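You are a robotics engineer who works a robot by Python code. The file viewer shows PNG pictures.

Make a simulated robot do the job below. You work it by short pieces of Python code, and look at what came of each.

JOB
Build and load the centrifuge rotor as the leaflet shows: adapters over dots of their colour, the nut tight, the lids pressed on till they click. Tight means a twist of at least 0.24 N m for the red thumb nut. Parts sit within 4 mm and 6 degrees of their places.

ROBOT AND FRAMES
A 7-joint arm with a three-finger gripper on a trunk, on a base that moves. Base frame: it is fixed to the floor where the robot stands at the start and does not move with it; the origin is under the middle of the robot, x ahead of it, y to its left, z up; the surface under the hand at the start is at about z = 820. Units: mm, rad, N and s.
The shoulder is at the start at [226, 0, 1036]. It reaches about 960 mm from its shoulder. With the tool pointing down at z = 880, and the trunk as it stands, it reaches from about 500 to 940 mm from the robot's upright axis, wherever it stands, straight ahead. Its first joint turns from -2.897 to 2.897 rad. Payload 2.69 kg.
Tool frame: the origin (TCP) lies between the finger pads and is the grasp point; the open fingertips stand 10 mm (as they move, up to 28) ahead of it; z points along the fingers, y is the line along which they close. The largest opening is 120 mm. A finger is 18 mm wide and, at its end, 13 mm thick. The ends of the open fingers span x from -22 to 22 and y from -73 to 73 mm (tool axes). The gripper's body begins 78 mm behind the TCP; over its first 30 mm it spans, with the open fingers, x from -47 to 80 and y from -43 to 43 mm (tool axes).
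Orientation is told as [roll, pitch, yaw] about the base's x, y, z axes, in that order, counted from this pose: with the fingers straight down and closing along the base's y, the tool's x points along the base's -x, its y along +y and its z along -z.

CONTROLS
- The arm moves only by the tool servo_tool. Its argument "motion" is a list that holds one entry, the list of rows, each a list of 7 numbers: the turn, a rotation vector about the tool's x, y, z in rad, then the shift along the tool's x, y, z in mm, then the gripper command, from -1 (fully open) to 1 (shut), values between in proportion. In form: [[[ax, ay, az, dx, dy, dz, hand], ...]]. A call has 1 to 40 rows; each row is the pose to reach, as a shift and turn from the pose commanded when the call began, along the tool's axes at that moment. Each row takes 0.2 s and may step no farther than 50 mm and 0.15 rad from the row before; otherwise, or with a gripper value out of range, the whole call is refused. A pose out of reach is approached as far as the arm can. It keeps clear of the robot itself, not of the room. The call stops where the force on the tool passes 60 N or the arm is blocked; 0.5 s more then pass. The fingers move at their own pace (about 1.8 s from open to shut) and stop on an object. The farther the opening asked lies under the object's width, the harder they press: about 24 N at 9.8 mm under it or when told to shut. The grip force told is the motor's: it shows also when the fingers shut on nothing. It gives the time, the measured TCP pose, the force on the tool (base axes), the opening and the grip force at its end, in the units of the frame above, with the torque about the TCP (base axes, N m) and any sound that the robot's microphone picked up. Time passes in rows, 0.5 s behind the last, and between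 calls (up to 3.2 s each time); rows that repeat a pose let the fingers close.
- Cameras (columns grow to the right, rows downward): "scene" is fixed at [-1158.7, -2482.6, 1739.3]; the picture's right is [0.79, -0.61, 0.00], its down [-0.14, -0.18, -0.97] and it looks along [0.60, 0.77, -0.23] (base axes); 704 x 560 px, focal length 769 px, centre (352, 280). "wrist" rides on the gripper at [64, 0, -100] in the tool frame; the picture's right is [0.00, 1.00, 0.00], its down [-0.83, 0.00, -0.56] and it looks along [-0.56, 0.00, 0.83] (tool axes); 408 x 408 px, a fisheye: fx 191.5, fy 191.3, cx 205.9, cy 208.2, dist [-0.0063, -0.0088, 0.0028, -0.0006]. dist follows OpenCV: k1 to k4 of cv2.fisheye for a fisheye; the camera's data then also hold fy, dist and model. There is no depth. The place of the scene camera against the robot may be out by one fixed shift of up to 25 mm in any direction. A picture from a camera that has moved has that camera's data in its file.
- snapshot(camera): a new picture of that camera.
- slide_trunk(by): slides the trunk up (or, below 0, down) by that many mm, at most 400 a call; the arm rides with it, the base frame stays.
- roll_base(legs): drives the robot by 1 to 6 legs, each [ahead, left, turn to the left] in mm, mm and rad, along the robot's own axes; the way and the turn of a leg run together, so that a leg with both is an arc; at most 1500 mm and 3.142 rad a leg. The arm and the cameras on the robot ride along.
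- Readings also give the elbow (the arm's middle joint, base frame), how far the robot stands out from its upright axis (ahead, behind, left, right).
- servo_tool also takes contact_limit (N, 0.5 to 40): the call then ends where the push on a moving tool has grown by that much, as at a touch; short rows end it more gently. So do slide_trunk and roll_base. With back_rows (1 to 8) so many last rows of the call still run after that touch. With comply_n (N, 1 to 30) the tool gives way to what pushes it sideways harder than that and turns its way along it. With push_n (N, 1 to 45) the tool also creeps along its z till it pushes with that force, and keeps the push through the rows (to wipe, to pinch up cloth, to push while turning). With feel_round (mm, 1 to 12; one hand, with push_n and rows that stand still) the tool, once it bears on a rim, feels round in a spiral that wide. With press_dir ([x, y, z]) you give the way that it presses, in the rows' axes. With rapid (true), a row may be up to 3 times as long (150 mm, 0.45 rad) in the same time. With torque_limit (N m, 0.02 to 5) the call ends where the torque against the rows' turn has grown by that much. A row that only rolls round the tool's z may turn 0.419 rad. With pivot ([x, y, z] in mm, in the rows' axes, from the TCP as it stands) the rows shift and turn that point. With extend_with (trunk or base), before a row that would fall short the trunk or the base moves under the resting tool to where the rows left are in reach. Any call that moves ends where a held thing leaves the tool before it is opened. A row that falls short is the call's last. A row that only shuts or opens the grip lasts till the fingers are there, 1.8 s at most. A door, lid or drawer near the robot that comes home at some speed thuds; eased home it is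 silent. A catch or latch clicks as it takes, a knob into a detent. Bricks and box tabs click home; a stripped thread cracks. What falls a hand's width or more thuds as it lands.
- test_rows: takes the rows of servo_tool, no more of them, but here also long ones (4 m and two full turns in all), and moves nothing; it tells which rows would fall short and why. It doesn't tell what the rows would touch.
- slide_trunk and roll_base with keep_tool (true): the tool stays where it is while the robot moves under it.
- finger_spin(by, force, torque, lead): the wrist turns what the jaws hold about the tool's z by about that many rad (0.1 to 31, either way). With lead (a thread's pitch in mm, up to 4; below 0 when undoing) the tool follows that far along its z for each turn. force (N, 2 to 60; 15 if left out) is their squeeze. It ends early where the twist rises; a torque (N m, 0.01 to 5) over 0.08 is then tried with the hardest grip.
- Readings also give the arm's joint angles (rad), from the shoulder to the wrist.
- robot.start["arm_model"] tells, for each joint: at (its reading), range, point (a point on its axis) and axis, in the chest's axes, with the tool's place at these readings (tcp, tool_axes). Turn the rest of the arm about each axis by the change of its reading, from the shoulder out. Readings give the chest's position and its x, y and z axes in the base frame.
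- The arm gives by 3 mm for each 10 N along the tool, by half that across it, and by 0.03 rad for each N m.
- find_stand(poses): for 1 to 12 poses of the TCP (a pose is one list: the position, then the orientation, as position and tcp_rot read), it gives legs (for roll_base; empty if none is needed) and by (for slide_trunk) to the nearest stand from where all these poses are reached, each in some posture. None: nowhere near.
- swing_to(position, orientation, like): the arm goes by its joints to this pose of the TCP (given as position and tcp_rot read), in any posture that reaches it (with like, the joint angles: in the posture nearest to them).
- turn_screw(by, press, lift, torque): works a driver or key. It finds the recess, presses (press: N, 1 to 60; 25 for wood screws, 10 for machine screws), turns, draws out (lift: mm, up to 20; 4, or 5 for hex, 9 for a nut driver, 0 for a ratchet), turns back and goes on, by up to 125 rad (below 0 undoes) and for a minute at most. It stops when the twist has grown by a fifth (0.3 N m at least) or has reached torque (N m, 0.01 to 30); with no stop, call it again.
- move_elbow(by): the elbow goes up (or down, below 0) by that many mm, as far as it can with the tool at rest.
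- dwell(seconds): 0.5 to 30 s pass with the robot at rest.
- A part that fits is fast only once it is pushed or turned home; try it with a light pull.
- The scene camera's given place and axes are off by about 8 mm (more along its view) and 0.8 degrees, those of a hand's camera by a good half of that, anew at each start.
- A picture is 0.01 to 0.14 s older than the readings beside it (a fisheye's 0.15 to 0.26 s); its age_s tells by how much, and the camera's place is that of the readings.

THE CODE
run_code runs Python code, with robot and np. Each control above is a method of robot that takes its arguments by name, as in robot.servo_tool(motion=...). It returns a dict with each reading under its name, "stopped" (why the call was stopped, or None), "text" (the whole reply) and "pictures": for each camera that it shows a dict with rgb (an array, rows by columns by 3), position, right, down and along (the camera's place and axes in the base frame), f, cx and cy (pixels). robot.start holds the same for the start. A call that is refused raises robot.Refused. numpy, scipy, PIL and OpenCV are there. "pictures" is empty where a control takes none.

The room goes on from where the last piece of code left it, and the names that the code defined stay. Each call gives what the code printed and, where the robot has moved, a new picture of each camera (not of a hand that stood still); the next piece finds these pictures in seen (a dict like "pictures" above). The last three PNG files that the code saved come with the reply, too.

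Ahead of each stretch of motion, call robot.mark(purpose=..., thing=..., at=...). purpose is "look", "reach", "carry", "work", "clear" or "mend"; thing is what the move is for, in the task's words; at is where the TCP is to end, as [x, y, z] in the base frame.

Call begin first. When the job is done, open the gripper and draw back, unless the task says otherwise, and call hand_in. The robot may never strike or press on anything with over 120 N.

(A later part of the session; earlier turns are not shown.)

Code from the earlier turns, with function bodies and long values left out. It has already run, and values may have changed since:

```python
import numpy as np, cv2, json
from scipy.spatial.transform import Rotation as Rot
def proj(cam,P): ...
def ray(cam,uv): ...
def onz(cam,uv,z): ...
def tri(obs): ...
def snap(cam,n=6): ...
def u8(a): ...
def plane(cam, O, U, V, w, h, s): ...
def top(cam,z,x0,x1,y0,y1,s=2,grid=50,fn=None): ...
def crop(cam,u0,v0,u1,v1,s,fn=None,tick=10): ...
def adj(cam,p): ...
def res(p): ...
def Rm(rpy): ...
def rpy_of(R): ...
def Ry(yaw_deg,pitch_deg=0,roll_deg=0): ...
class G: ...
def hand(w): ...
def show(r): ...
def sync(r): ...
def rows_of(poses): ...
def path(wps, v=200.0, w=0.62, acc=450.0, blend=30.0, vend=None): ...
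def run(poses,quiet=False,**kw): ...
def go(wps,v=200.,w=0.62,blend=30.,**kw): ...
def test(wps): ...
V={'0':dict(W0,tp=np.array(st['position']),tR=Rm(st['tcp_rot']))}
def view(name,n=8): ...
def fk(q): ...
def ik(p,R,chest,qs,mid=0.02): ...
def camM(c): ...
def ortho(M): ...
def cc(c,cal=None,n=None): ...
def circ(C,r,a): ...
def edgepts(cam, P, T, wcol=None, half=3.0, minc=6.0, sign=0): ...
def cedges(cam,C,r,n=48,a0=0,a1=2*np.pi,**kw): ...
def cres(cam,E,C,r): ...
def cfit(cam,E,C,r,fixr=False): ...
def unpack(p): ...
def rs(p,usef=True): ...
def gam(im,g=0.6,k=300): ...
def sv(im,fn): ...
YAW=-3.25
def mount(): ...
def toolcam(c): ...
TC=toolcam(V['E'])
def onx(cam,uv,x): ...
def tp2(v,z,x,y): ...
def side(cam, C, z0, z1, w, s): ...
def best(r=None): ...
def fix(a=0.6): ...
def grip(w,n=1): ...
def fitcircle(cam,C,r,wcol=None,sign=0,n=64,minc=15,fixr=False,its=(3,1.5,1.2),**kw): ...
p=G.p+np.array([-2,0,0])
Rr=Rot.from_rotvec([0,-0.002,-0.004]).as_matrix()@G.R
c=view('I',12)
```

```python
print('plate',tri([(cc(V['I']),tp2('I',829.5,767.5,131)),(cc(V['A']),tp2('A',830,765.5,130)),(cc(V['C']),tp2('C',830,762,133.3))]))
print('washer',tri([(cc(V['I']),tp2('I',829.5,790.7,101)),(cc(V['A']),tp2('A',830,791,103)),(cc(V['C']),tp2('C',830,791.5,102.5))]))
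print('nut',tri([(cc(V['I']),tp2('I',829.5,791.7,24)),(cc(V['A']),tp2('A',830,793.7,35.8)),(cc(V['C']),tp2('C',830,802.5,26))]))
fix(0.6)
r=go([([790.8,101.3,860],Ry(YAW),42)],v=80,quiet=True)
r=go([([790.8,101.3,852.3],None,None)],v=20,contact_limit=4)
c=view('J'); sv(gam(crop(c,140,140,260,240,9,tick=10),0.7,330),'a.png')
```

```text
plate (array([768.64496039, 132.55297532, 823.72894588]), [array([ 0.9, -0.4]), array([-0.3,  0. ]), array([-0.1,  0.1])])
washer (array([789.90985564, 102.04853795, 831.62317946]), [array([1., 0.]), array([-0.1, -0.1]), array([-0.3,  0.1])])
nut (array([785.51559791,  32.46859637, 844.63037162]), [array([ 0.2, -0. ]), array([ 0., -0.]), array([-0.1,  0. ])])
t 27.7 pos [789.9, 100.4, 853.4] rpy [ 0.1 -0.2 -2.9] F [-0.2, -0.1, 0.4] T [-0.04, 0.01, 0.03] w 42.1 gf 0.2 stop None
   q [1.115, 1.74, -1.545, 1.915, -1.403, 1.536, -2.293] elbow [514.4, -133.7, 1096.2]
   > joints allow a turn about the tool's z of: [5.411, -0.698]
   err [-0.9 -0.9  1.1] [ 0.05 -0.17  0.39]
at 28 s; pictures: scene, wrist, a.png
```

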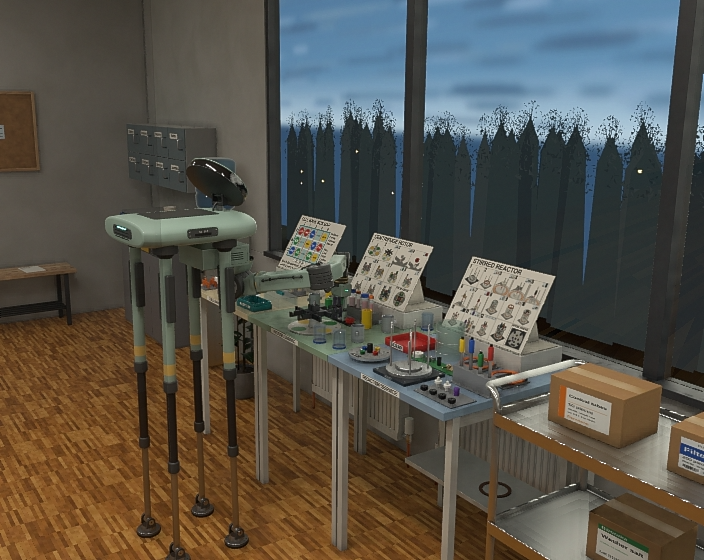

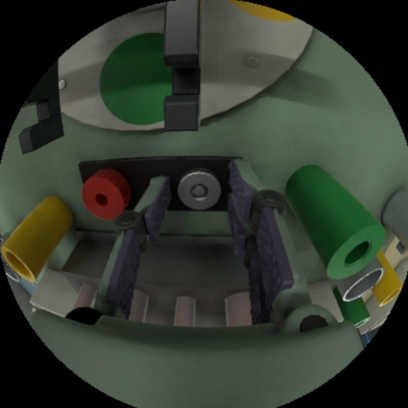

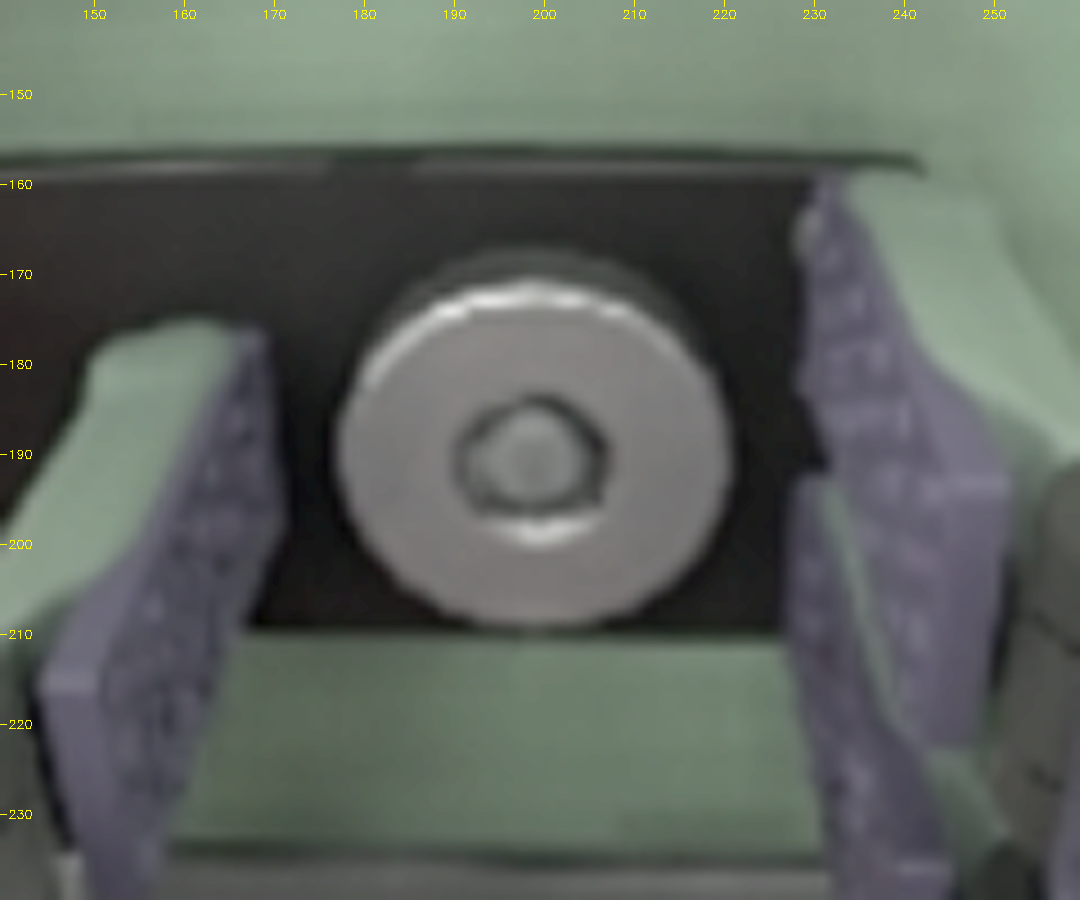

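```python
r=grip(0)
robot.mark(purpose='carry',thing='washer',at=[633.8,76.6,950])
r=go([([G.p[0],G.p[1],880],None,None),([G.p[0]-5,G.p[1],985],None,None),([634.3,76.6,988],Ry(YAW),None),([634.3,76.6,976],None,None)],v=160,blend=25); c=view('K',12)
sv(gam(crop(c,130,120,270,250,8,tick=10),0.7,330),'a.png')
sv(gam(top(cc(c),895,515,755,-45,195,5,20),0.7,330),'b.png')
```

```text
t 28.4 pos [789.9, 100.4, 853.5] rpy [ 0.1 -0.2 -2.9] F [-0.5, 0.7, 0.2] T [0.02, 0.03, 0.0] w 28.8 gf 23.5 stop None
   q [1.115, 1.74, -1.545, 1.915, -1.403, 1.536, -2.293] elbow [513.2, -133.3, 1095.4]
   > mean force: [0.21, 0.05, 0.55]
   > joints allow a turn about the tool's z of: [5.411, -0.698]
   err [-0.9 -0.9  1.2] [ 0.05 -0.17  0.39]
t 31.2 pos [635.0, 77.0, 975.5] rpy [ 0.1 -0.2 -2.9] F [0.2, 0.1, 0.4] T [-0.02, -0.02, 0.01] w 28.8 gf 23.9 stop None
   q [1.511, 1.843, -1.133, 2.271, -1.079, 1.709, -2.238] elbow [376.9, -168.6, 1145.1]
   > joints allow a turn about the tool's z of: [0.524, -0.873]
   err [ 0.7  0.4 -0.5] [ 0.05 -0.17  0.39]
at 31 s; pictures: scene, wrist, a.png, b.png
```

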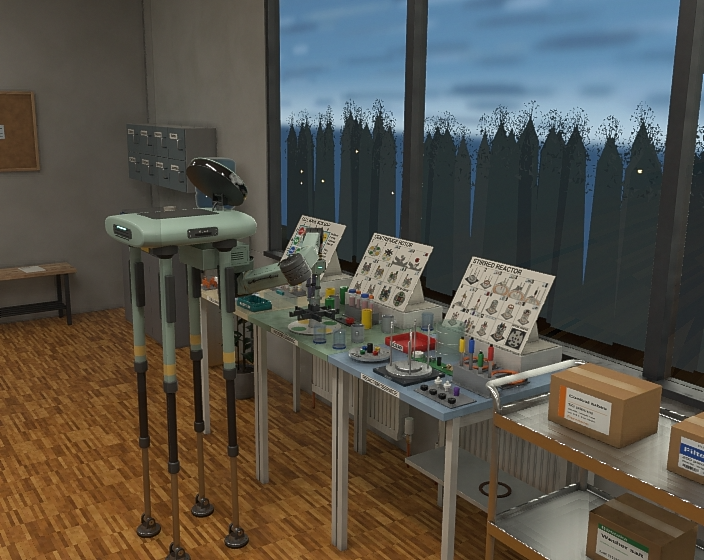

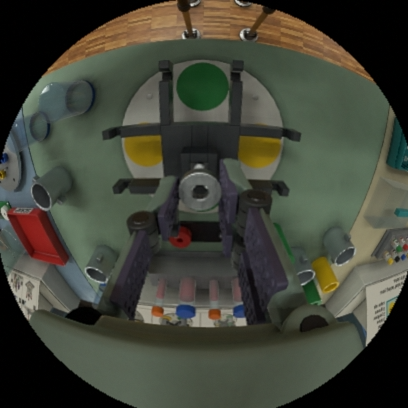

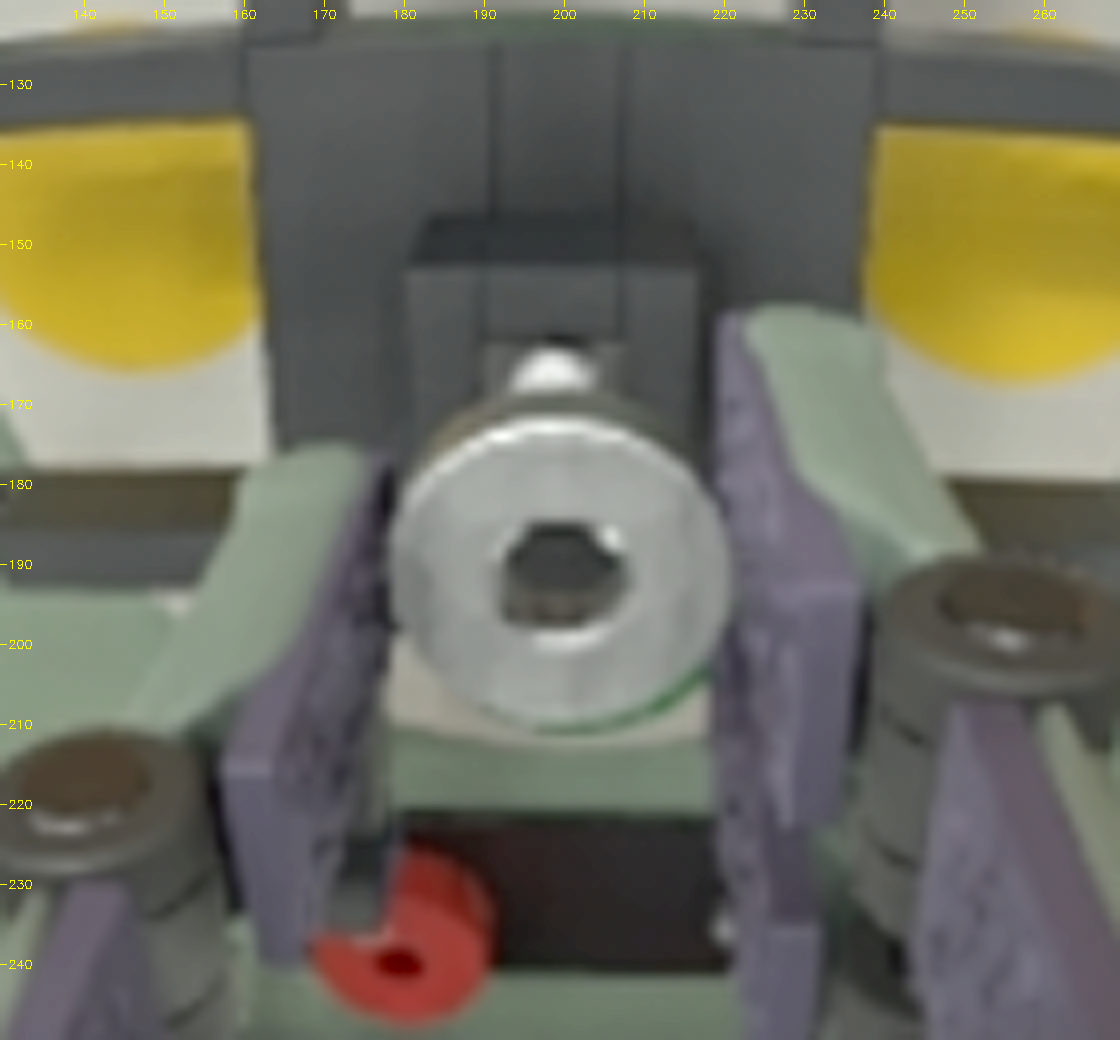

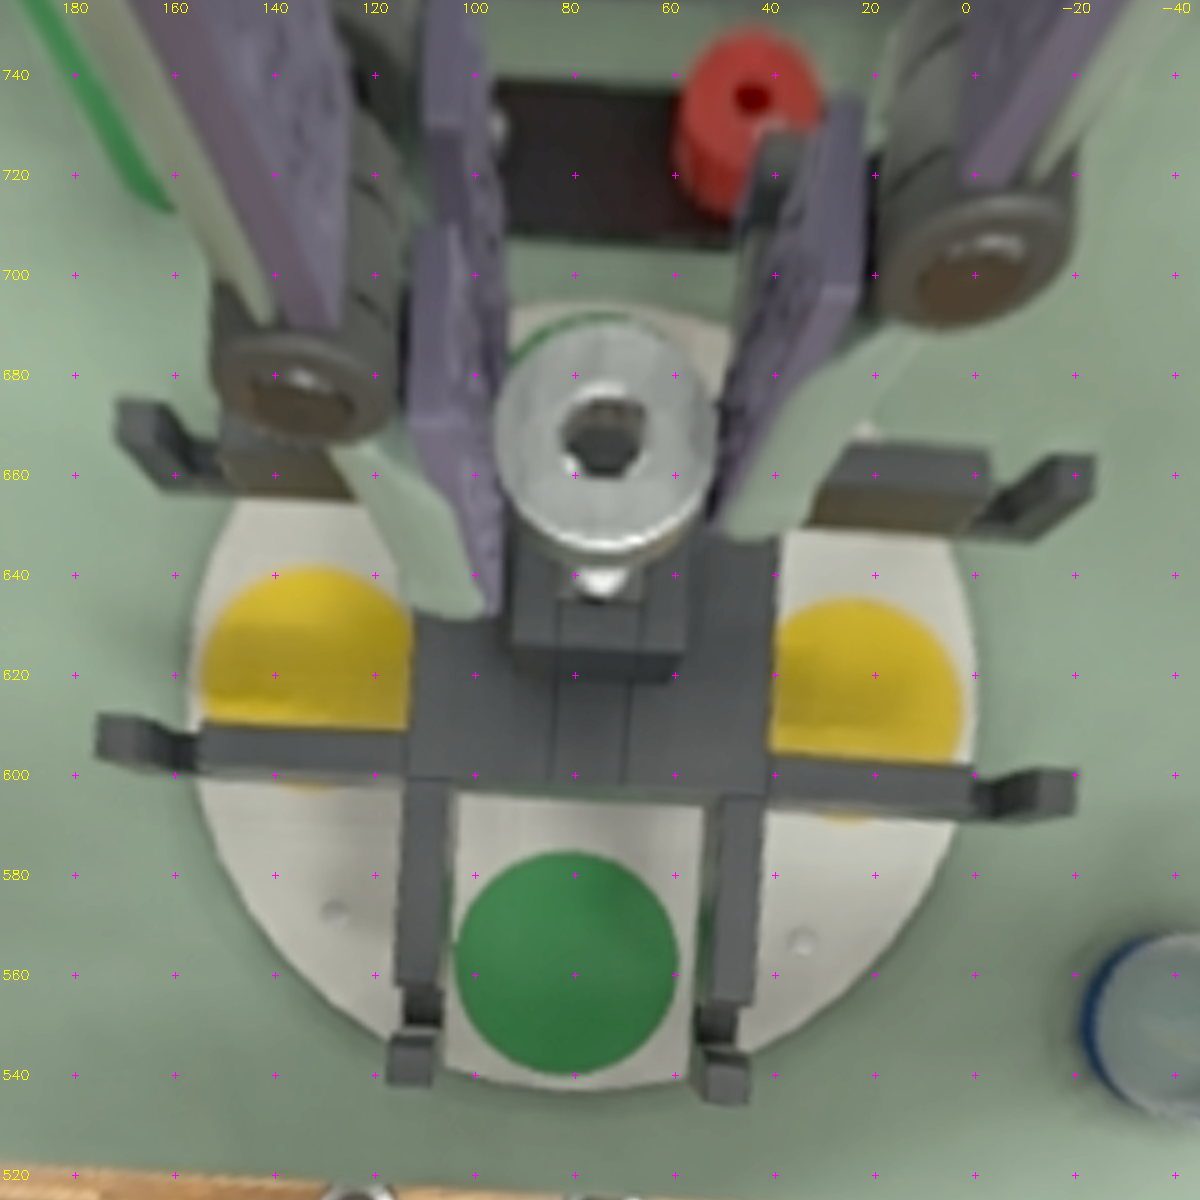

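```python
T=dict(TC,rgb=V['K']['rgb'])
for z in (21.5,22.5,23.5):
    print(z,fitcircle(T,[-1,0,z],15.2,None,0,minc=25)[:2])
for z in (53.5,54.8,56):
    print(z,onz(TC,np.array([[180.5,152.7],[217,152.9],[190,162.3],[207,162.5]]),z).round(1).tolist())
print('F hub',onz(TC,np.array([[172.5,182.3],[223.5,182.4]]),6.8).round(1).tolist())
T=dict(TC,rgb=V['H']['rgb'])
for z in (-12,-10,-8): print('stud in H',z,onz(TC,np.array([[197.5,222],[188.2,220],[206.8,220]]),z).round(1).tolist())
print(best()[0])
```

```text
21.5 (array([-0.4442552 ,  0.15980429, 21.5       ]), np.float64(15.125279905424456))
22.5 (array([-0.9974049 ,  0.12246544, 22.5       ]), np.float64(15.254730292050498))
23.5 (array([-1.55092315,  0.08482871, 23.5       ]), np.float64(15.384448284039825))
53.5 [[18.1, -16.1, 53.5], [18.1, 13.3, 53.5], [9.7, -8.6, 53.5], [9.6, 5.4, 53.5]]
54.8 [[17.7, -16.3, 54.8], [17.7, 13.4, 54.8], [9.2, -8.7, 54.8], [9.1, 5.4, 54.8]]
56 [[17.4, -16.5, 56.0], [17.3, 13.4, 56.0], [8.8, -8.8, 56.0], [8.7, 5.4, 56.0]]
F hub [[14.1, -15.4, 6.8], [14.3, 15.1, 6.8]]
stud in H -12 [[-0.9, 0.2, -12.0], [0.4, -4.9, -12.0], [0.6, 5.4, -12.0]]
stud in H -10 [[-2.5, 0.1, -10.0], [-1.2, -5.1, -10.0], [-1.0, 5.4, -10.0]]
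stud in H -8 [[-4.0, 0.0, -8.0], [-2.7, -5.3, -8.0], [-2.5, 5.4, -8.0]]
[635.30623243  77.20786813 974.9986417 ]
at 31 s; pictures: none, as the robot has not moved
```

```python
p=G.p+np.array([-1.8,-1.5,0])
r=go([([p[0],p[1],972],None,None),([p[0],p[1],943],None,None)],v=22,blend=2,contact_limit=3.5)
c=view('L'); sv(gam(crop(c,130,120,270,250,8,tick=10),0.7,330),'a.png')
```

```text
t 33.4 pos [632.3, 75.7, 948.1] rpy [ 0.2 -0.2 -2.9] F [0.8, -0.2, 1.1] T [0.03, -0.04, 0.02] w 28.8 gf 24.1 stop stopped in row 8: the force on the tool changed by as much as was asked; the commanded pose now lies on the row's line, as far along as the tool got
   q [1.52, 1.805, -1.19, 2.316, -1.141, 1.677, -2.229] elbow [375.5, -174.6, 1131.9]
   > joints allow a turn about the tool's z of: [0.873, -0.873]
   > stopped in row 8: the force on the tool changed by as much as was asked; the commanded pose now lies on the row's line, as far along as the tool got
   err [0. 0. 0.] [0. 0. 0.]
at 33 s; pictures: scene, wrist, a.png
```

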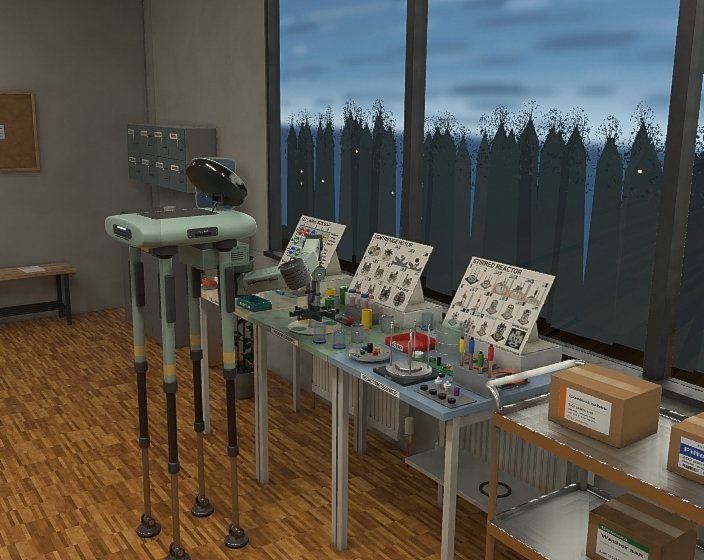

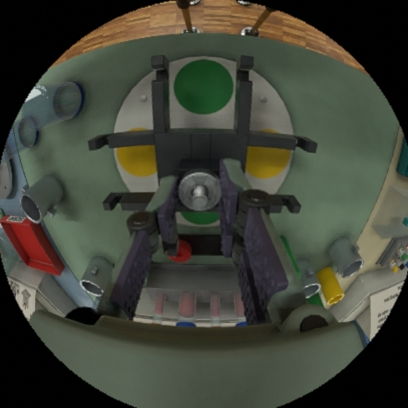

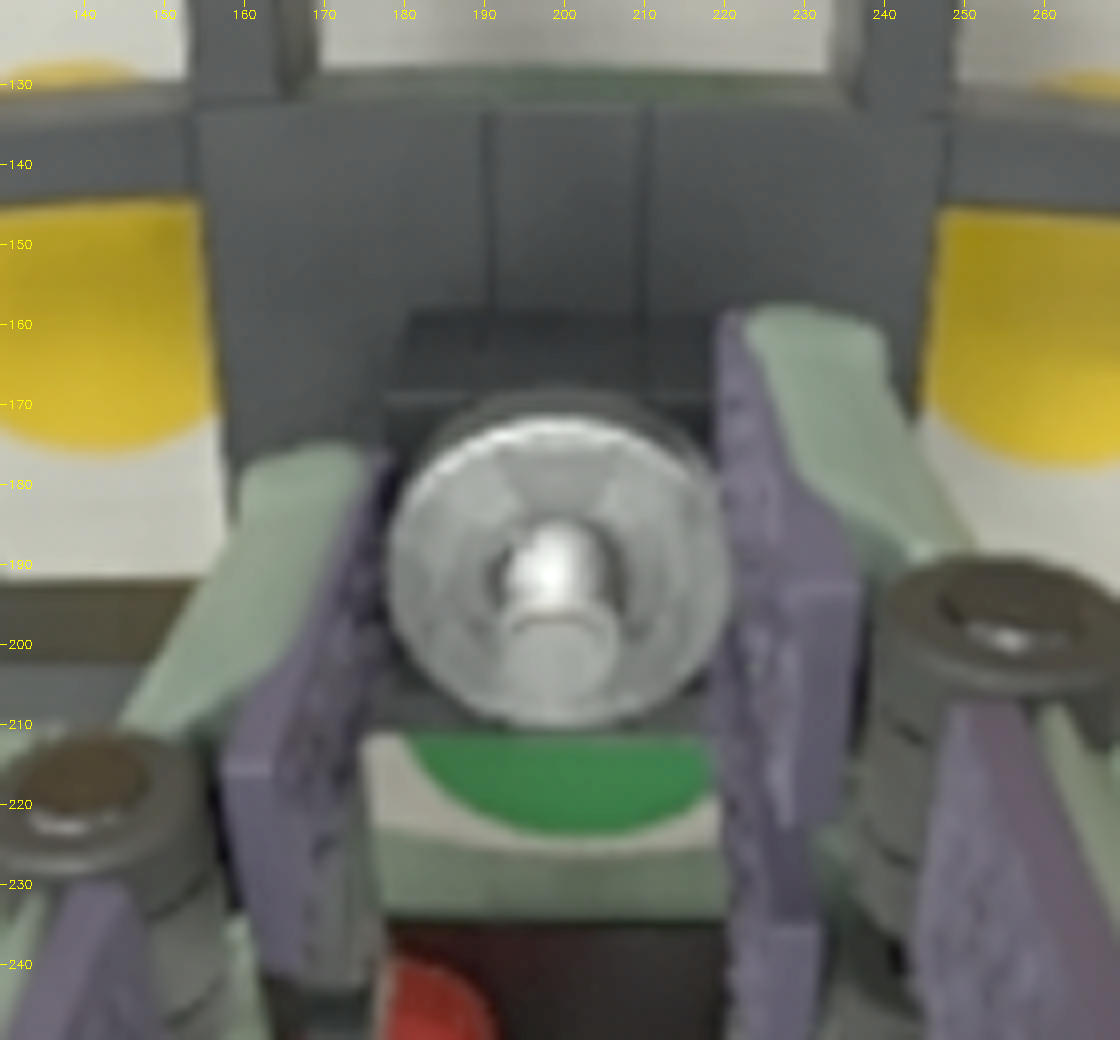

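```python
STUD=best()[0][:2]+np.array([0.8,0.1]); print(STUD)
robot.mark(purpose='clear',thing='washer',at=[633,76,985])
r=run([(G.p+[0,0,0.5],G.R,hand(44))]*2,quiet=True); fix(0.7)
robot.mark(purpose='reach',thing='red thumb nut',at=[785.7,32.5,854.5])
r=go([([635,75,988],None,None),([785.7,32.5,975],Ry(YAW),50),([785.7,32.5,885],None,50)],v=170,blend=30); c=view('M',12)
sv(gam(crop(c,0,0,408,408,3,tick=20),0.7,330),'a.png')
sv(gam(top(cc(c),844.6,745,825,-10,70,8,10),0.7,330),'b.png')
```

```text
[633.45937697  75.66758625]
t 37.1 pos [784.9, 30.5, 886.7] rpy [-0.3  0.  -3.5] F [0.1, 0.7, -0.6] T [0.0, 0.04, 0.01] w 50.0 gf 0.0 stop None
   q [1.237, 1.735, -1.466, 1.861, -1.388, 1.625, -2.443] elbow [474.3, -156.1, 1098.4]
   > joints allow a turn about the tool's z of: [4.014, -0.524]
   err [-0.8 -2.   1.7] [-0.29  0.02 -0.25]
at 37 s; pictures: scene, wrist, a.png, b.png
```

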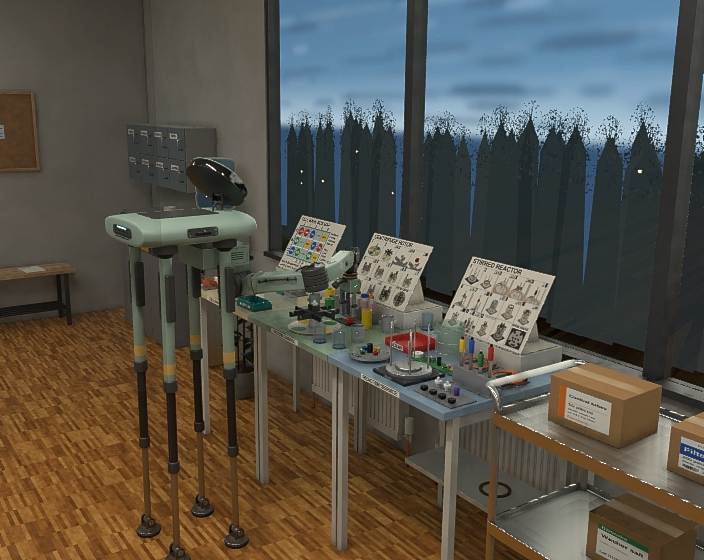

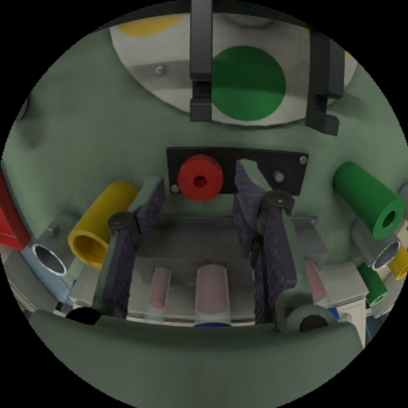

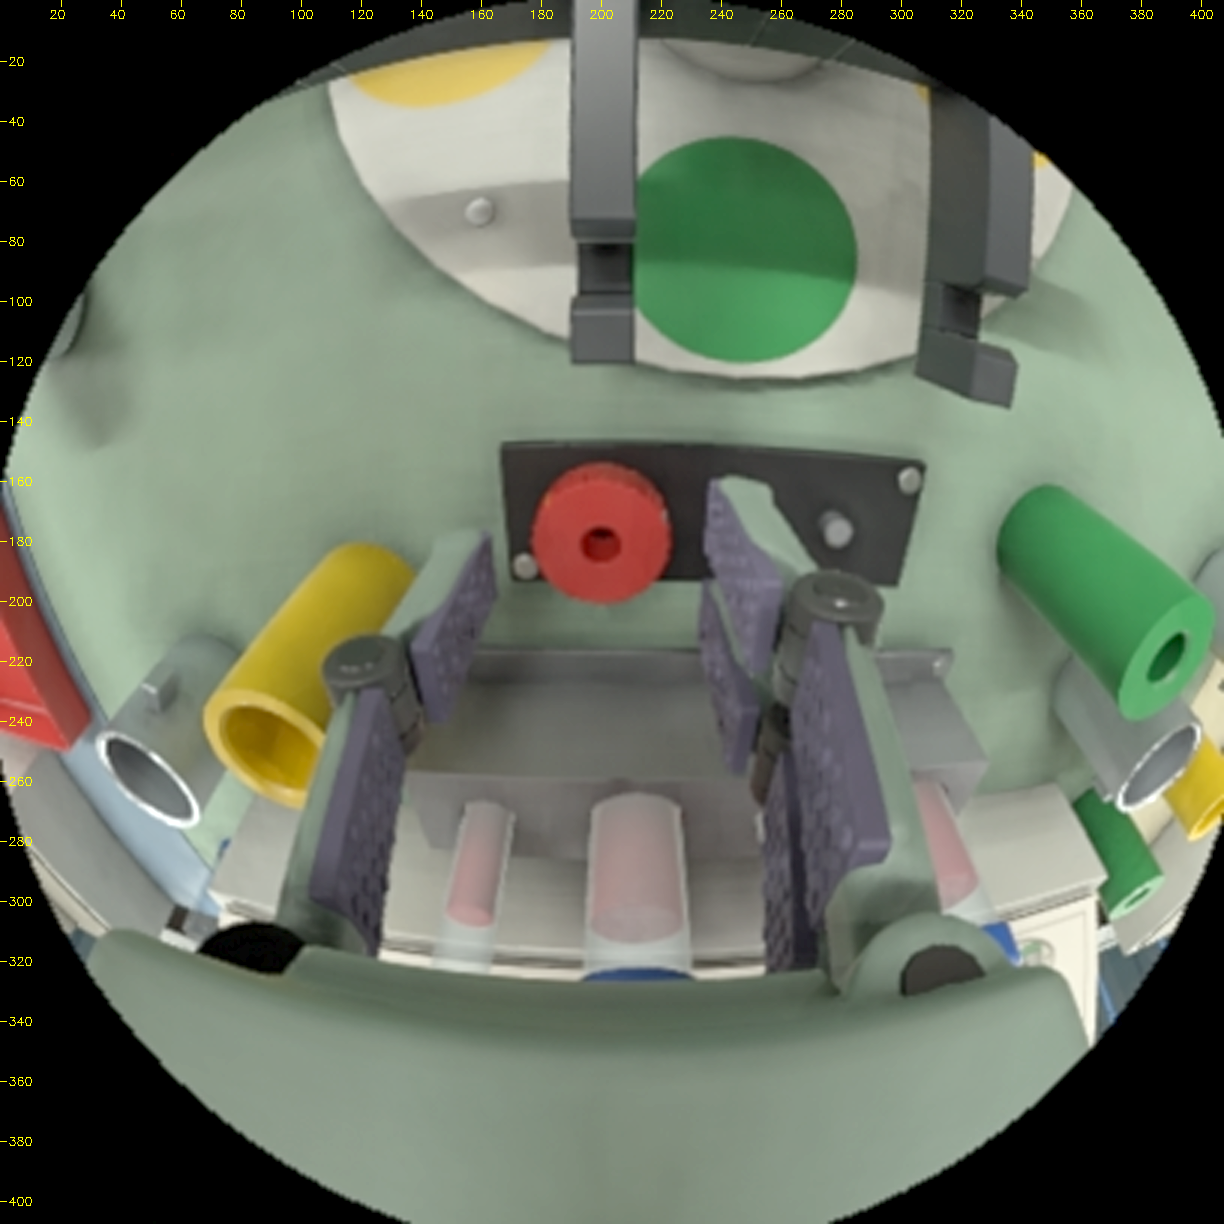

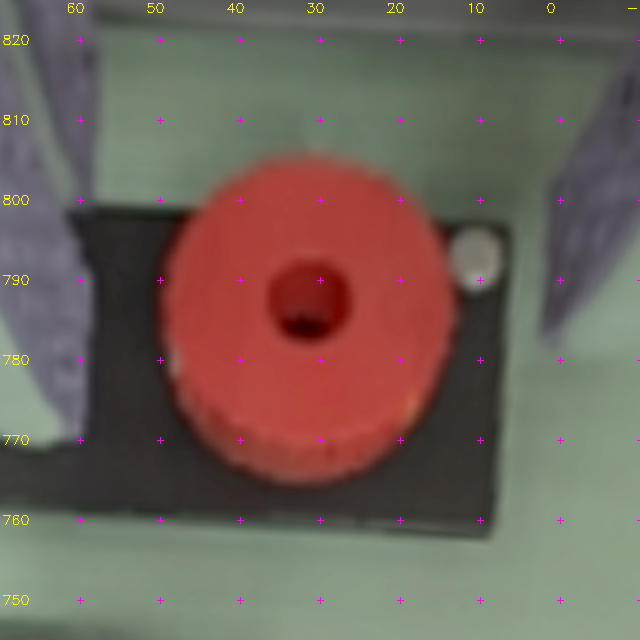

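```python
def held(c): return dict(TC,rgb=c['rgb'])
pb,Rb=best(); zt=pb[2]-844.6
C,r_,E,e=fitcircle(held(V['M']),[-2,1,zt],5.2,[1,0,0],1,minc=8); print(C,r_,len(E),pb)
C2,r2,E,e=fitcircle(held(V['M']),[-2,1,zt],18.2,[1,-1,0],-1,a0=np.radians(80),a1=np.radians(280)); print(C2,r2,len(E))
fix(0.6); d=G.R@np.r_[(C[:2]+C2[:2])/2,0]; tgt=G.p+d; print(tgt)
r=go([([tgt[0],tgt[1],870],Ry(YAW),None),([tgt[0],tgt[1],855],None,48)],v=70,blend=8)
r=grip(0); c=view('N')
robot.mark(purpose='carry',thing='red thumb nut',at=[633.4,75.8,968])
r=go([([G.p[0],G.p[1],885],None,None),([G.p[0]-5,G.p[1],988],None,None),([633.2,75.8,992],Ry(YAW),None),([633.2,75.8,979],None,None)],v=160,blend=25); c=view('O',12)
sv(gam(crop(c,130,120,270,250,8,tick=10),0.7,330),'a.png')
```

```text
[-1.85992889 -0.19395739 41.37134486] 5.302863343291285 64 [785.37961186  31.09718095 885.97134486]
[-1.52663345 -0.13537876 41.37134486] 18.204306953216634 64
[787.18826725  31.39328904 885.58358982]
t 38.2 pos [785.5, 32.5, 854.3] rpy [-0.3 -0.1 -3. ] F [-0.2, -0.2, -0.1] T [0.0, -0.03, 0.0] w 48.0 gf 0.0 stop None
   q [1.232, 1.696, -1.52, 1.871, -1.438, 1.587, -2.447] elbow [477.1, -155.8, 1081.6]
   > joints allow a turn about the tool's z of: [5.585, -0.524]
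   err [-1.7  1.1 -0.7] [-0.29 -0.04  0.21]
t 39.0 pos [785.5, 32.5, 854.4] rpy [-0.3 -0.1 -3. ] F [-0.3, -0.5, -0.3] T [-0.01, 0.04, 0.02] w 35.0 gf 24.3 stop None
   q [1.232, 1.696, -1.52, 1.871, -1.438, 1.585, -2.447] elbow [477.1, -155.8, 1081.6]
   > mean force: [0.32, -0.02, 0.35]
   > joints allow a turn about the tool's z of: [5.585, -0.524]
   err [-1.7  1.1 -0.6] [-0.29 -0.04  0.21]
t 41.8 pos [632.8, 76.1, 976.9] rpy [-0.1  0.  -3.4] F [0.5, 0.1, -0.3] T [0.0, 0.0, -0.05] w 35.0 gf 24.3 stop None
   q [1.51, 1.84, -1.122, 2.267, -1.075, 1.723, -2.225] elbow [378.3, -170.1, 1144.4]
   > joints allow a turn about the tool's z of: [0.524, -0.873]
   err [-0.4  0.3 -2.1] [-0.06  0.   -0.19]
at 42 s; pictures: scene, wrist, a.png
```

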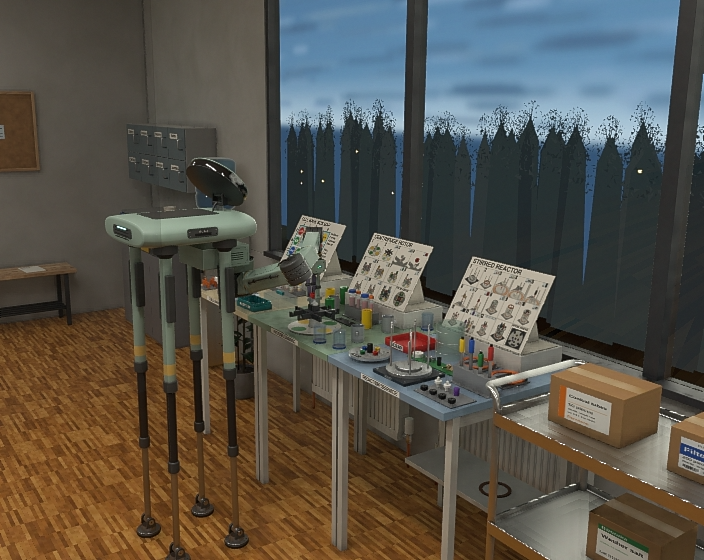

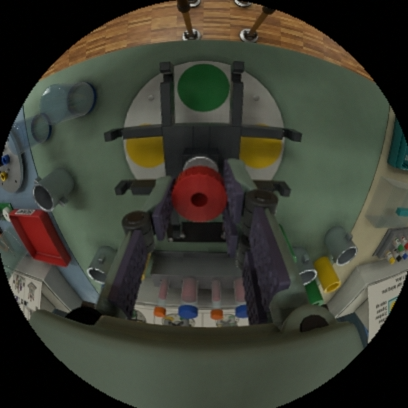

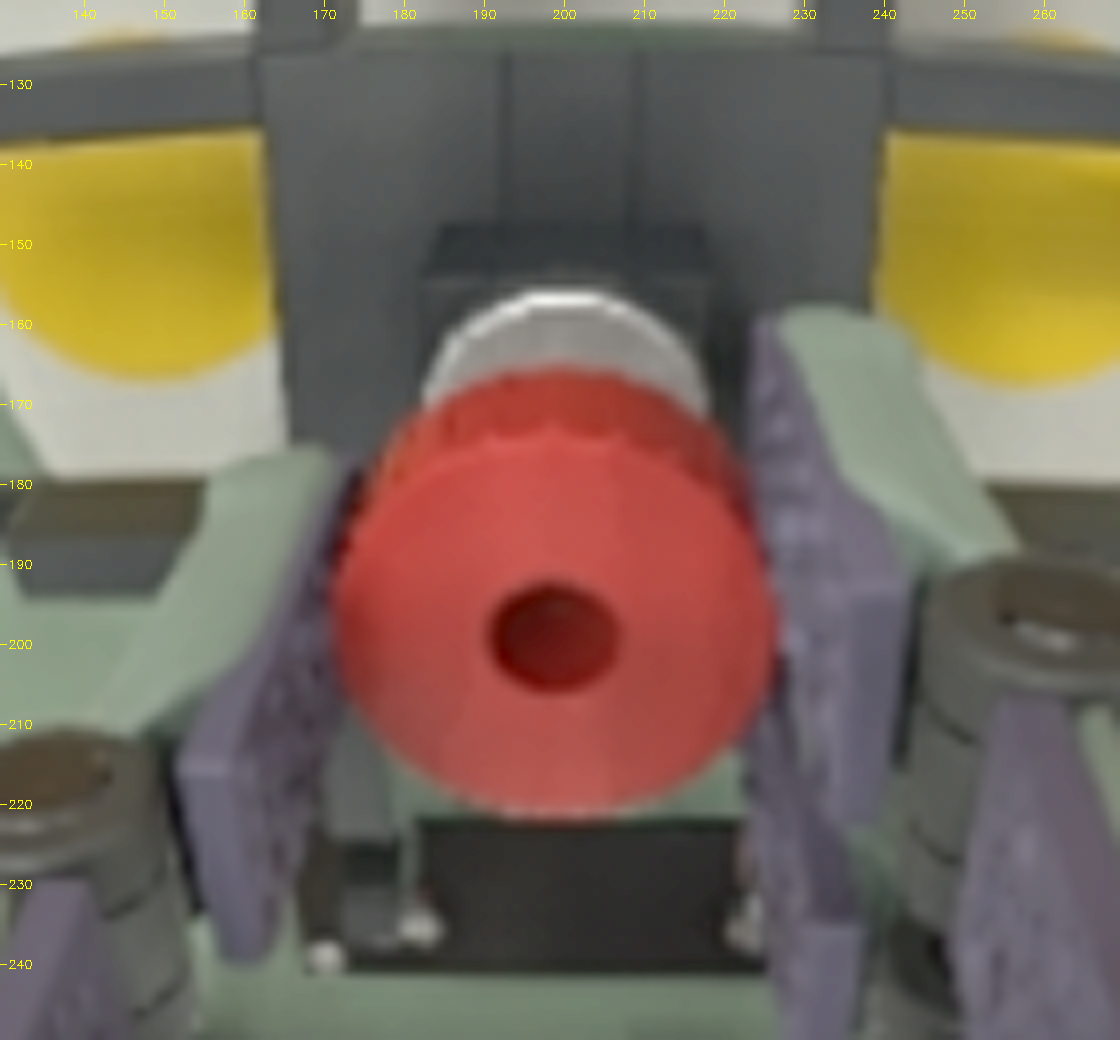

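```python
T=held(V['O']); pb,Rb=best(); print(pb)
for z in (9,10,11,12):
    C,r_,E,e=fitcircle(T,[0,0,z],5.2,[1,0,0],1,minc=8); C2,r2,E,e=fitcircle(T,[0,0,z],18.2,[1,-1,0],-1,a0=np.radians(110),a1=np.radians(250)); print(z,C.round(2),round(r_,2),C2.round(2),round(r2,2))
for z in (50.5,52,53.5):
    C,r_,E,e=fitcircle(T,[0,0,z],15.25,[1,1,1],-1,a0=np.radians(-80),a1=np.radians(80),fixr=True); print(z,C.round(2),round(e,2),len(E))
for v in 'KLO':
    T=held(V[v]); z=V[v]['tp'][2]-827.1
    C,r_,E,e=fitcircle(T,[75,0,z],31.4,[1,0,0],1); print(v,C.round(2),round(r_,2),len(E))
test([(G.p,Ry(YAW-a)) for a in (20,40,60,90,120,150,180)])
```

```text
[632.83676145  76.65731129 977.21938779]
9 [0.94 0.21 9.  ] 5.23 [0.86 0.24 9.  ] 17.66
10 [ 0.33  0.17 10.  ] 5.28 [ 0.25  0.2  10.  ] 17.83
11 [-0.28  0.12 11.  ] 5.33 [-0.36  0.16 11.  ] 18.0
12 [-0.88  0.08 12.  ] 5.38 [-0.96  0.12 12.  ] 18.17
50.5 [ 1.04 -0.14 50.5 ] 0.11 63
52 [ 0.59 -0.19 52.  ] 0.1 63
53.5 [ 0.14 -0.24 53.5 ] 0.08 62
K [ 76.61  -1.39 148.4 ] 31.34 63
L [ 74.99   0.4  121.  ] 31.85 64
O [ 75.23  -0.25 149.8 ] 31.4 64
every row is in reach
at 42 s; pictures: scene, wrist
```

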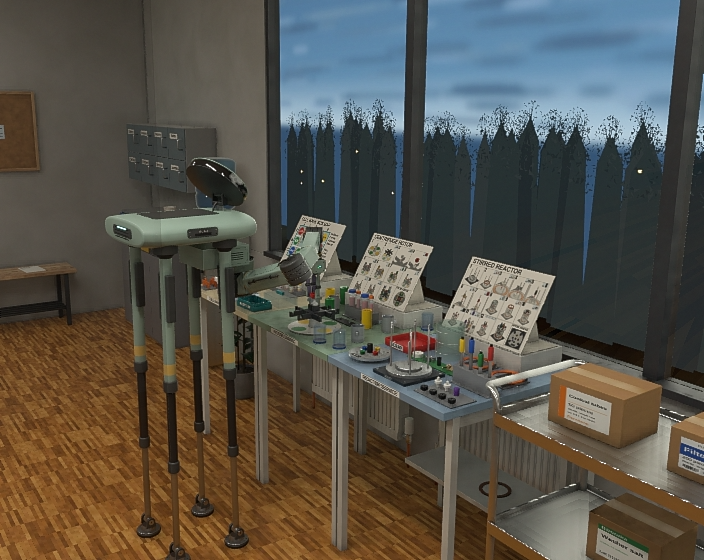

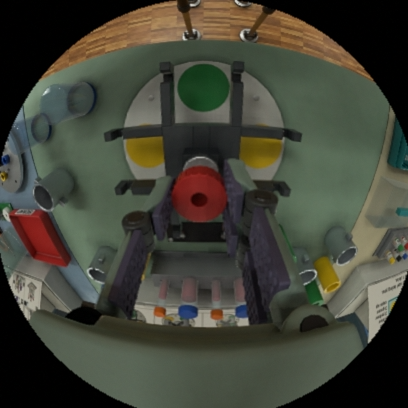

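```python
fix(0.7)
p=G.p+np.array([-0.6,-0.3,0])
r=go([([p[0],p[1],974],Ry(YAW),None),([p[0],p[1],954],None,None)],v=18,blend=2,contact_limit=4)
c=view('P'); sv(gam(crop(c,130,120,270,250,8,tick=10),0.7,330),'a.png')
```

```text
t 43.4 pos [633.3, 75.4, 967.3] rpy [-0.3 -0.1 -2.9] F [0.5, 0.0, -0.7] T [0.02, -0.02, 0.0] w 35.0 gf 24.0 stop stopped in row 6: the force on the tool changed by as much as was asked; the commanded pose now lies on the row's line, as far along as the tool got
   q [1.511, 1.822, -1.145, 2.286, -1.103, 1.712, -2.231] elbow [378.4, -171.5, 1138.8]
   > joints allow a turn about the tool's z of: [0.698, -0.873]
   > stopped in row 6: the force on the tool changed by as much as was asked; the commanded pose now lies on the row's line, as far along as the tool got
   err [0. 0. 0.] [0. 0. 0.]
at 43 s; pictures: scene, wrist, a.png
```

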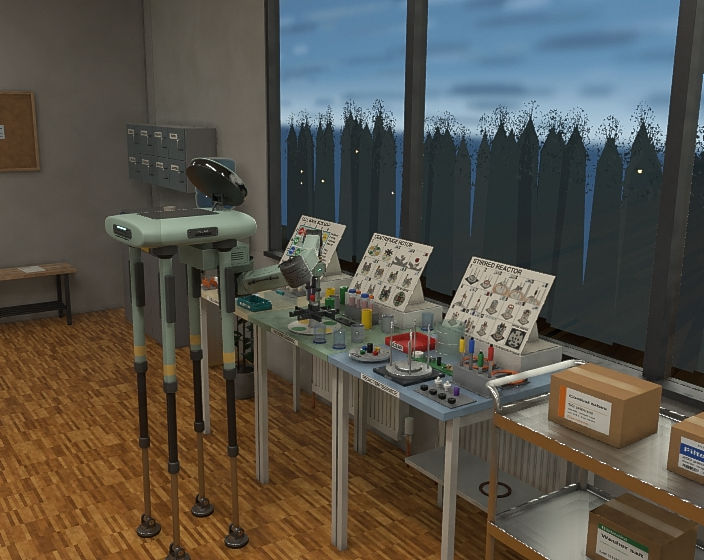

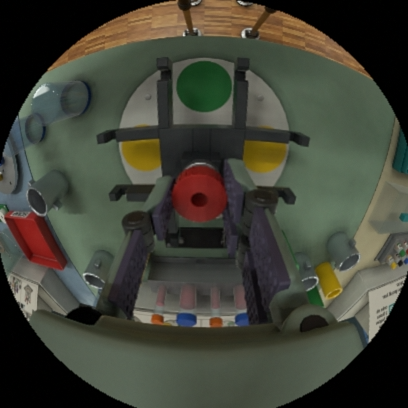

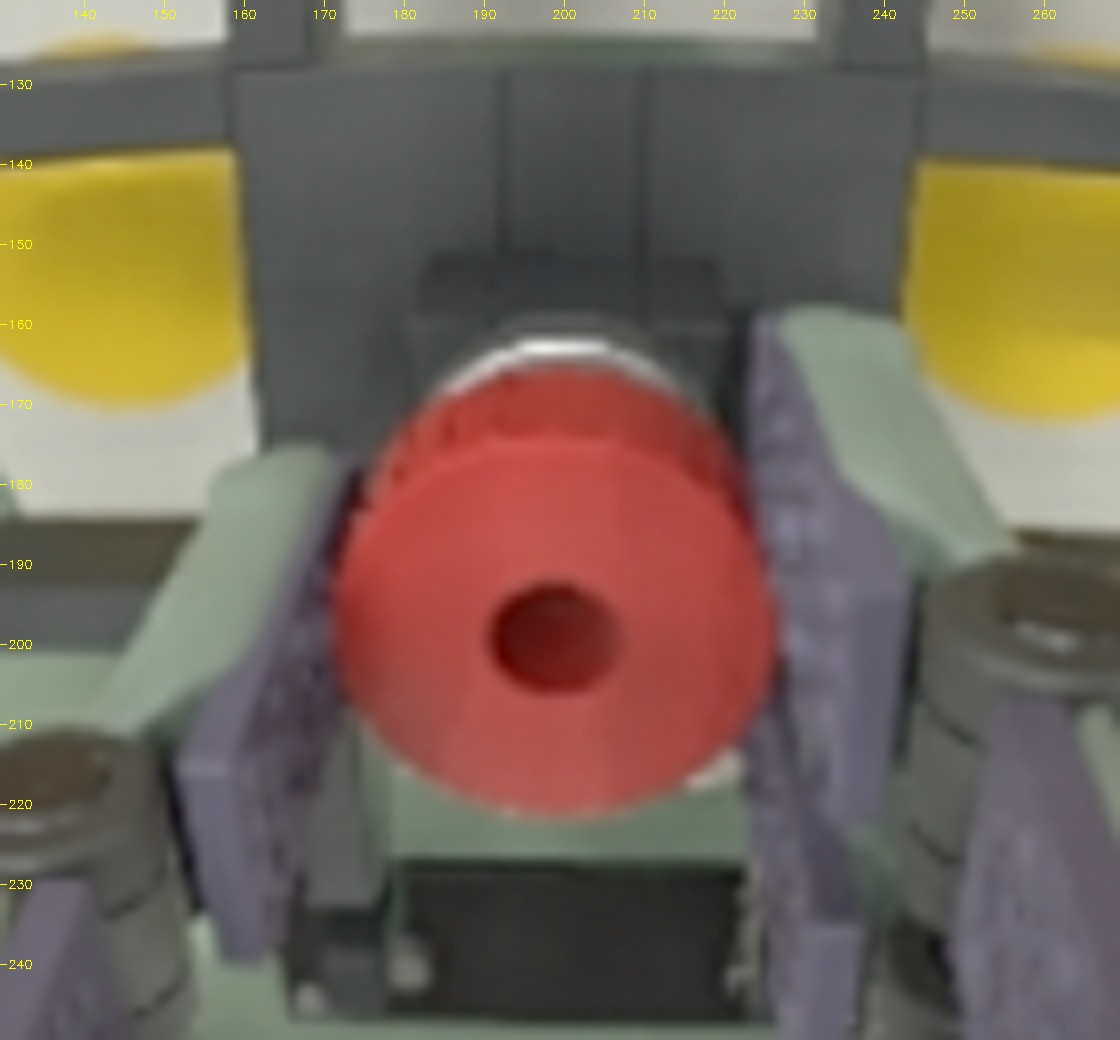

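```python
T=held(V['P'])
for z in (41,42.5):
    C,r_,E,e=fitcircle(T,[0,0,z],15.25,[1,1,1],-1,a0=np.radians(-50),a1=np.radians(50),fixr=True); print(z,C.round(2),round(e,2),len(E))
C,r_,E,e=fitcircle(T,[75,0,140.2],31.4,[1,0,0],1); print(C.round(2),r_)
robot.mark(purpose='work',thing='red thumb nut',at=[633.3,75.6,957])
def rollrows(total,step=0.3,h=1.0,dz=0.):
    n=int(np.ceil(abs(total)/step)); return [[0,0,total*(i+1)/n,0,0,dz*(i+1)/n,h] for i in range(n)]
r=robot.servo_tool(motion=[[[0,0,0,0,0,0,1]]*2+rollrows(3.0,0.25)],push_n=4,torque_limit=0.2); G.last=r; sync(r); show(r)
c=view('Q'); sv(gam(crop(c,130,120,270,250,8,tick=10),0.7,330),'a.png')
```

```text
41 [-0.51  0.07 41.  ] 0.13 61
42.5 [-1.03e+00  3.00e-02  4.25e+01] 0.15 62
[ 76.42   0.74 140.2 ] 32.294490396576535
t 46.7 pos [634.4, 77.5, 962.9] rpy [-1.000e-01  1.000e-01 -1.751e+02] F [0.5, 2.0, 4.8] T [0.01, -0.01, 0.03] w 35.0 gf 23.8 stop None
   q [1.585, 1.988, -1.22, 2.293, -1.033, 1.536, 0.688] elbow [353.6, -153.8, 1192.3]
   > joints allow a turn about the tool's z of: [0.0, -3.84]
at 47 s; pictures: scene, wrist, a.png
```

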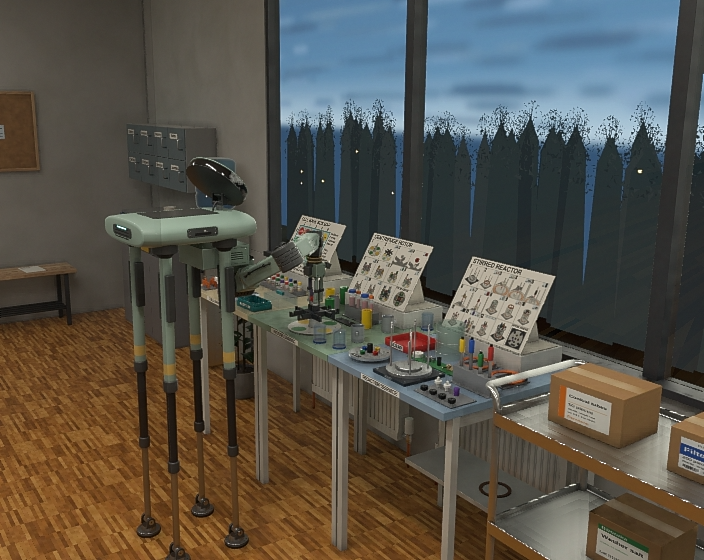

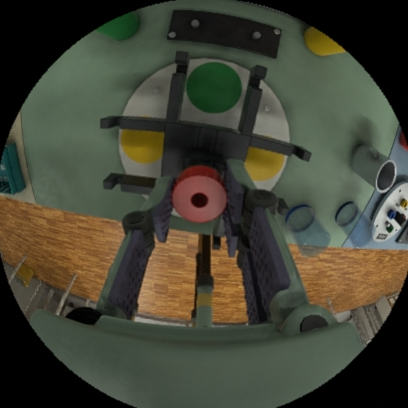

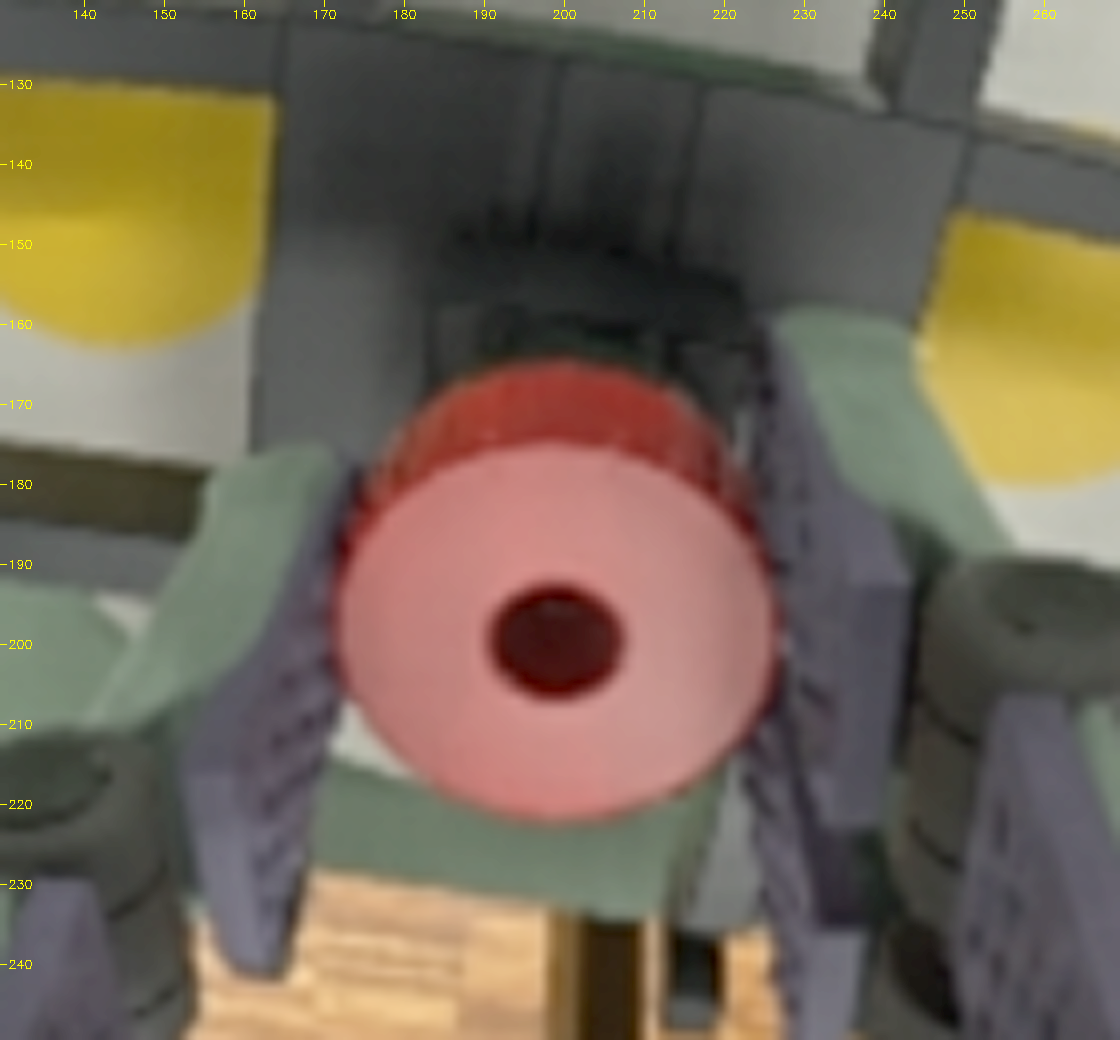

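```python
r=robot.finger_spin(by=19,force=15,torque=0.33,lead=2.0); G.last=r; sync(r); G.h=hand(r['width']); print(r['text'])
c=view('R'); sv(gam(crop(c,130,120,270,250,8,tick=10),0.7,330),'a.png')
sv(gam(crop(snap('scene'),280,270,350,335,14),0.8,290),'b.png')
```

```text
t: 116.3
position: [634.4, 75.1, 968.0]
tcp_rot: [-0.008, 0.015, 0.33]
force: [-0.5, -0.2, 0.3]
mean force: [-0.03, -0.35, 0.05]
torque: [-0.01, -0.02, 0.01]
width: 52.1
grip_force: 0.0
joint angles: [1.351, 1.541, -1.023, 2.281, -1.213, 2.012, -2.475]
elbow: [432.9, -176.1, 1041.3]
trunk travel left (down, up): [-613.0, 0.0]
robot x, y, heading: [103.5, 166.9, 0.0]
stands out: [587.0, 306.0, 306.0, 417.0]
chest position: [227.0, 171.6, 1036.0]
chest axes: [[1.0, -0.0014, 0.0], [0.0014, 1.0, 0.0], [0.0, 0.0, 1.0]]
fingers rolled: 11.292
strokes: 6
at 116 s; pictures: scene, wrist, a.png, b.png
```

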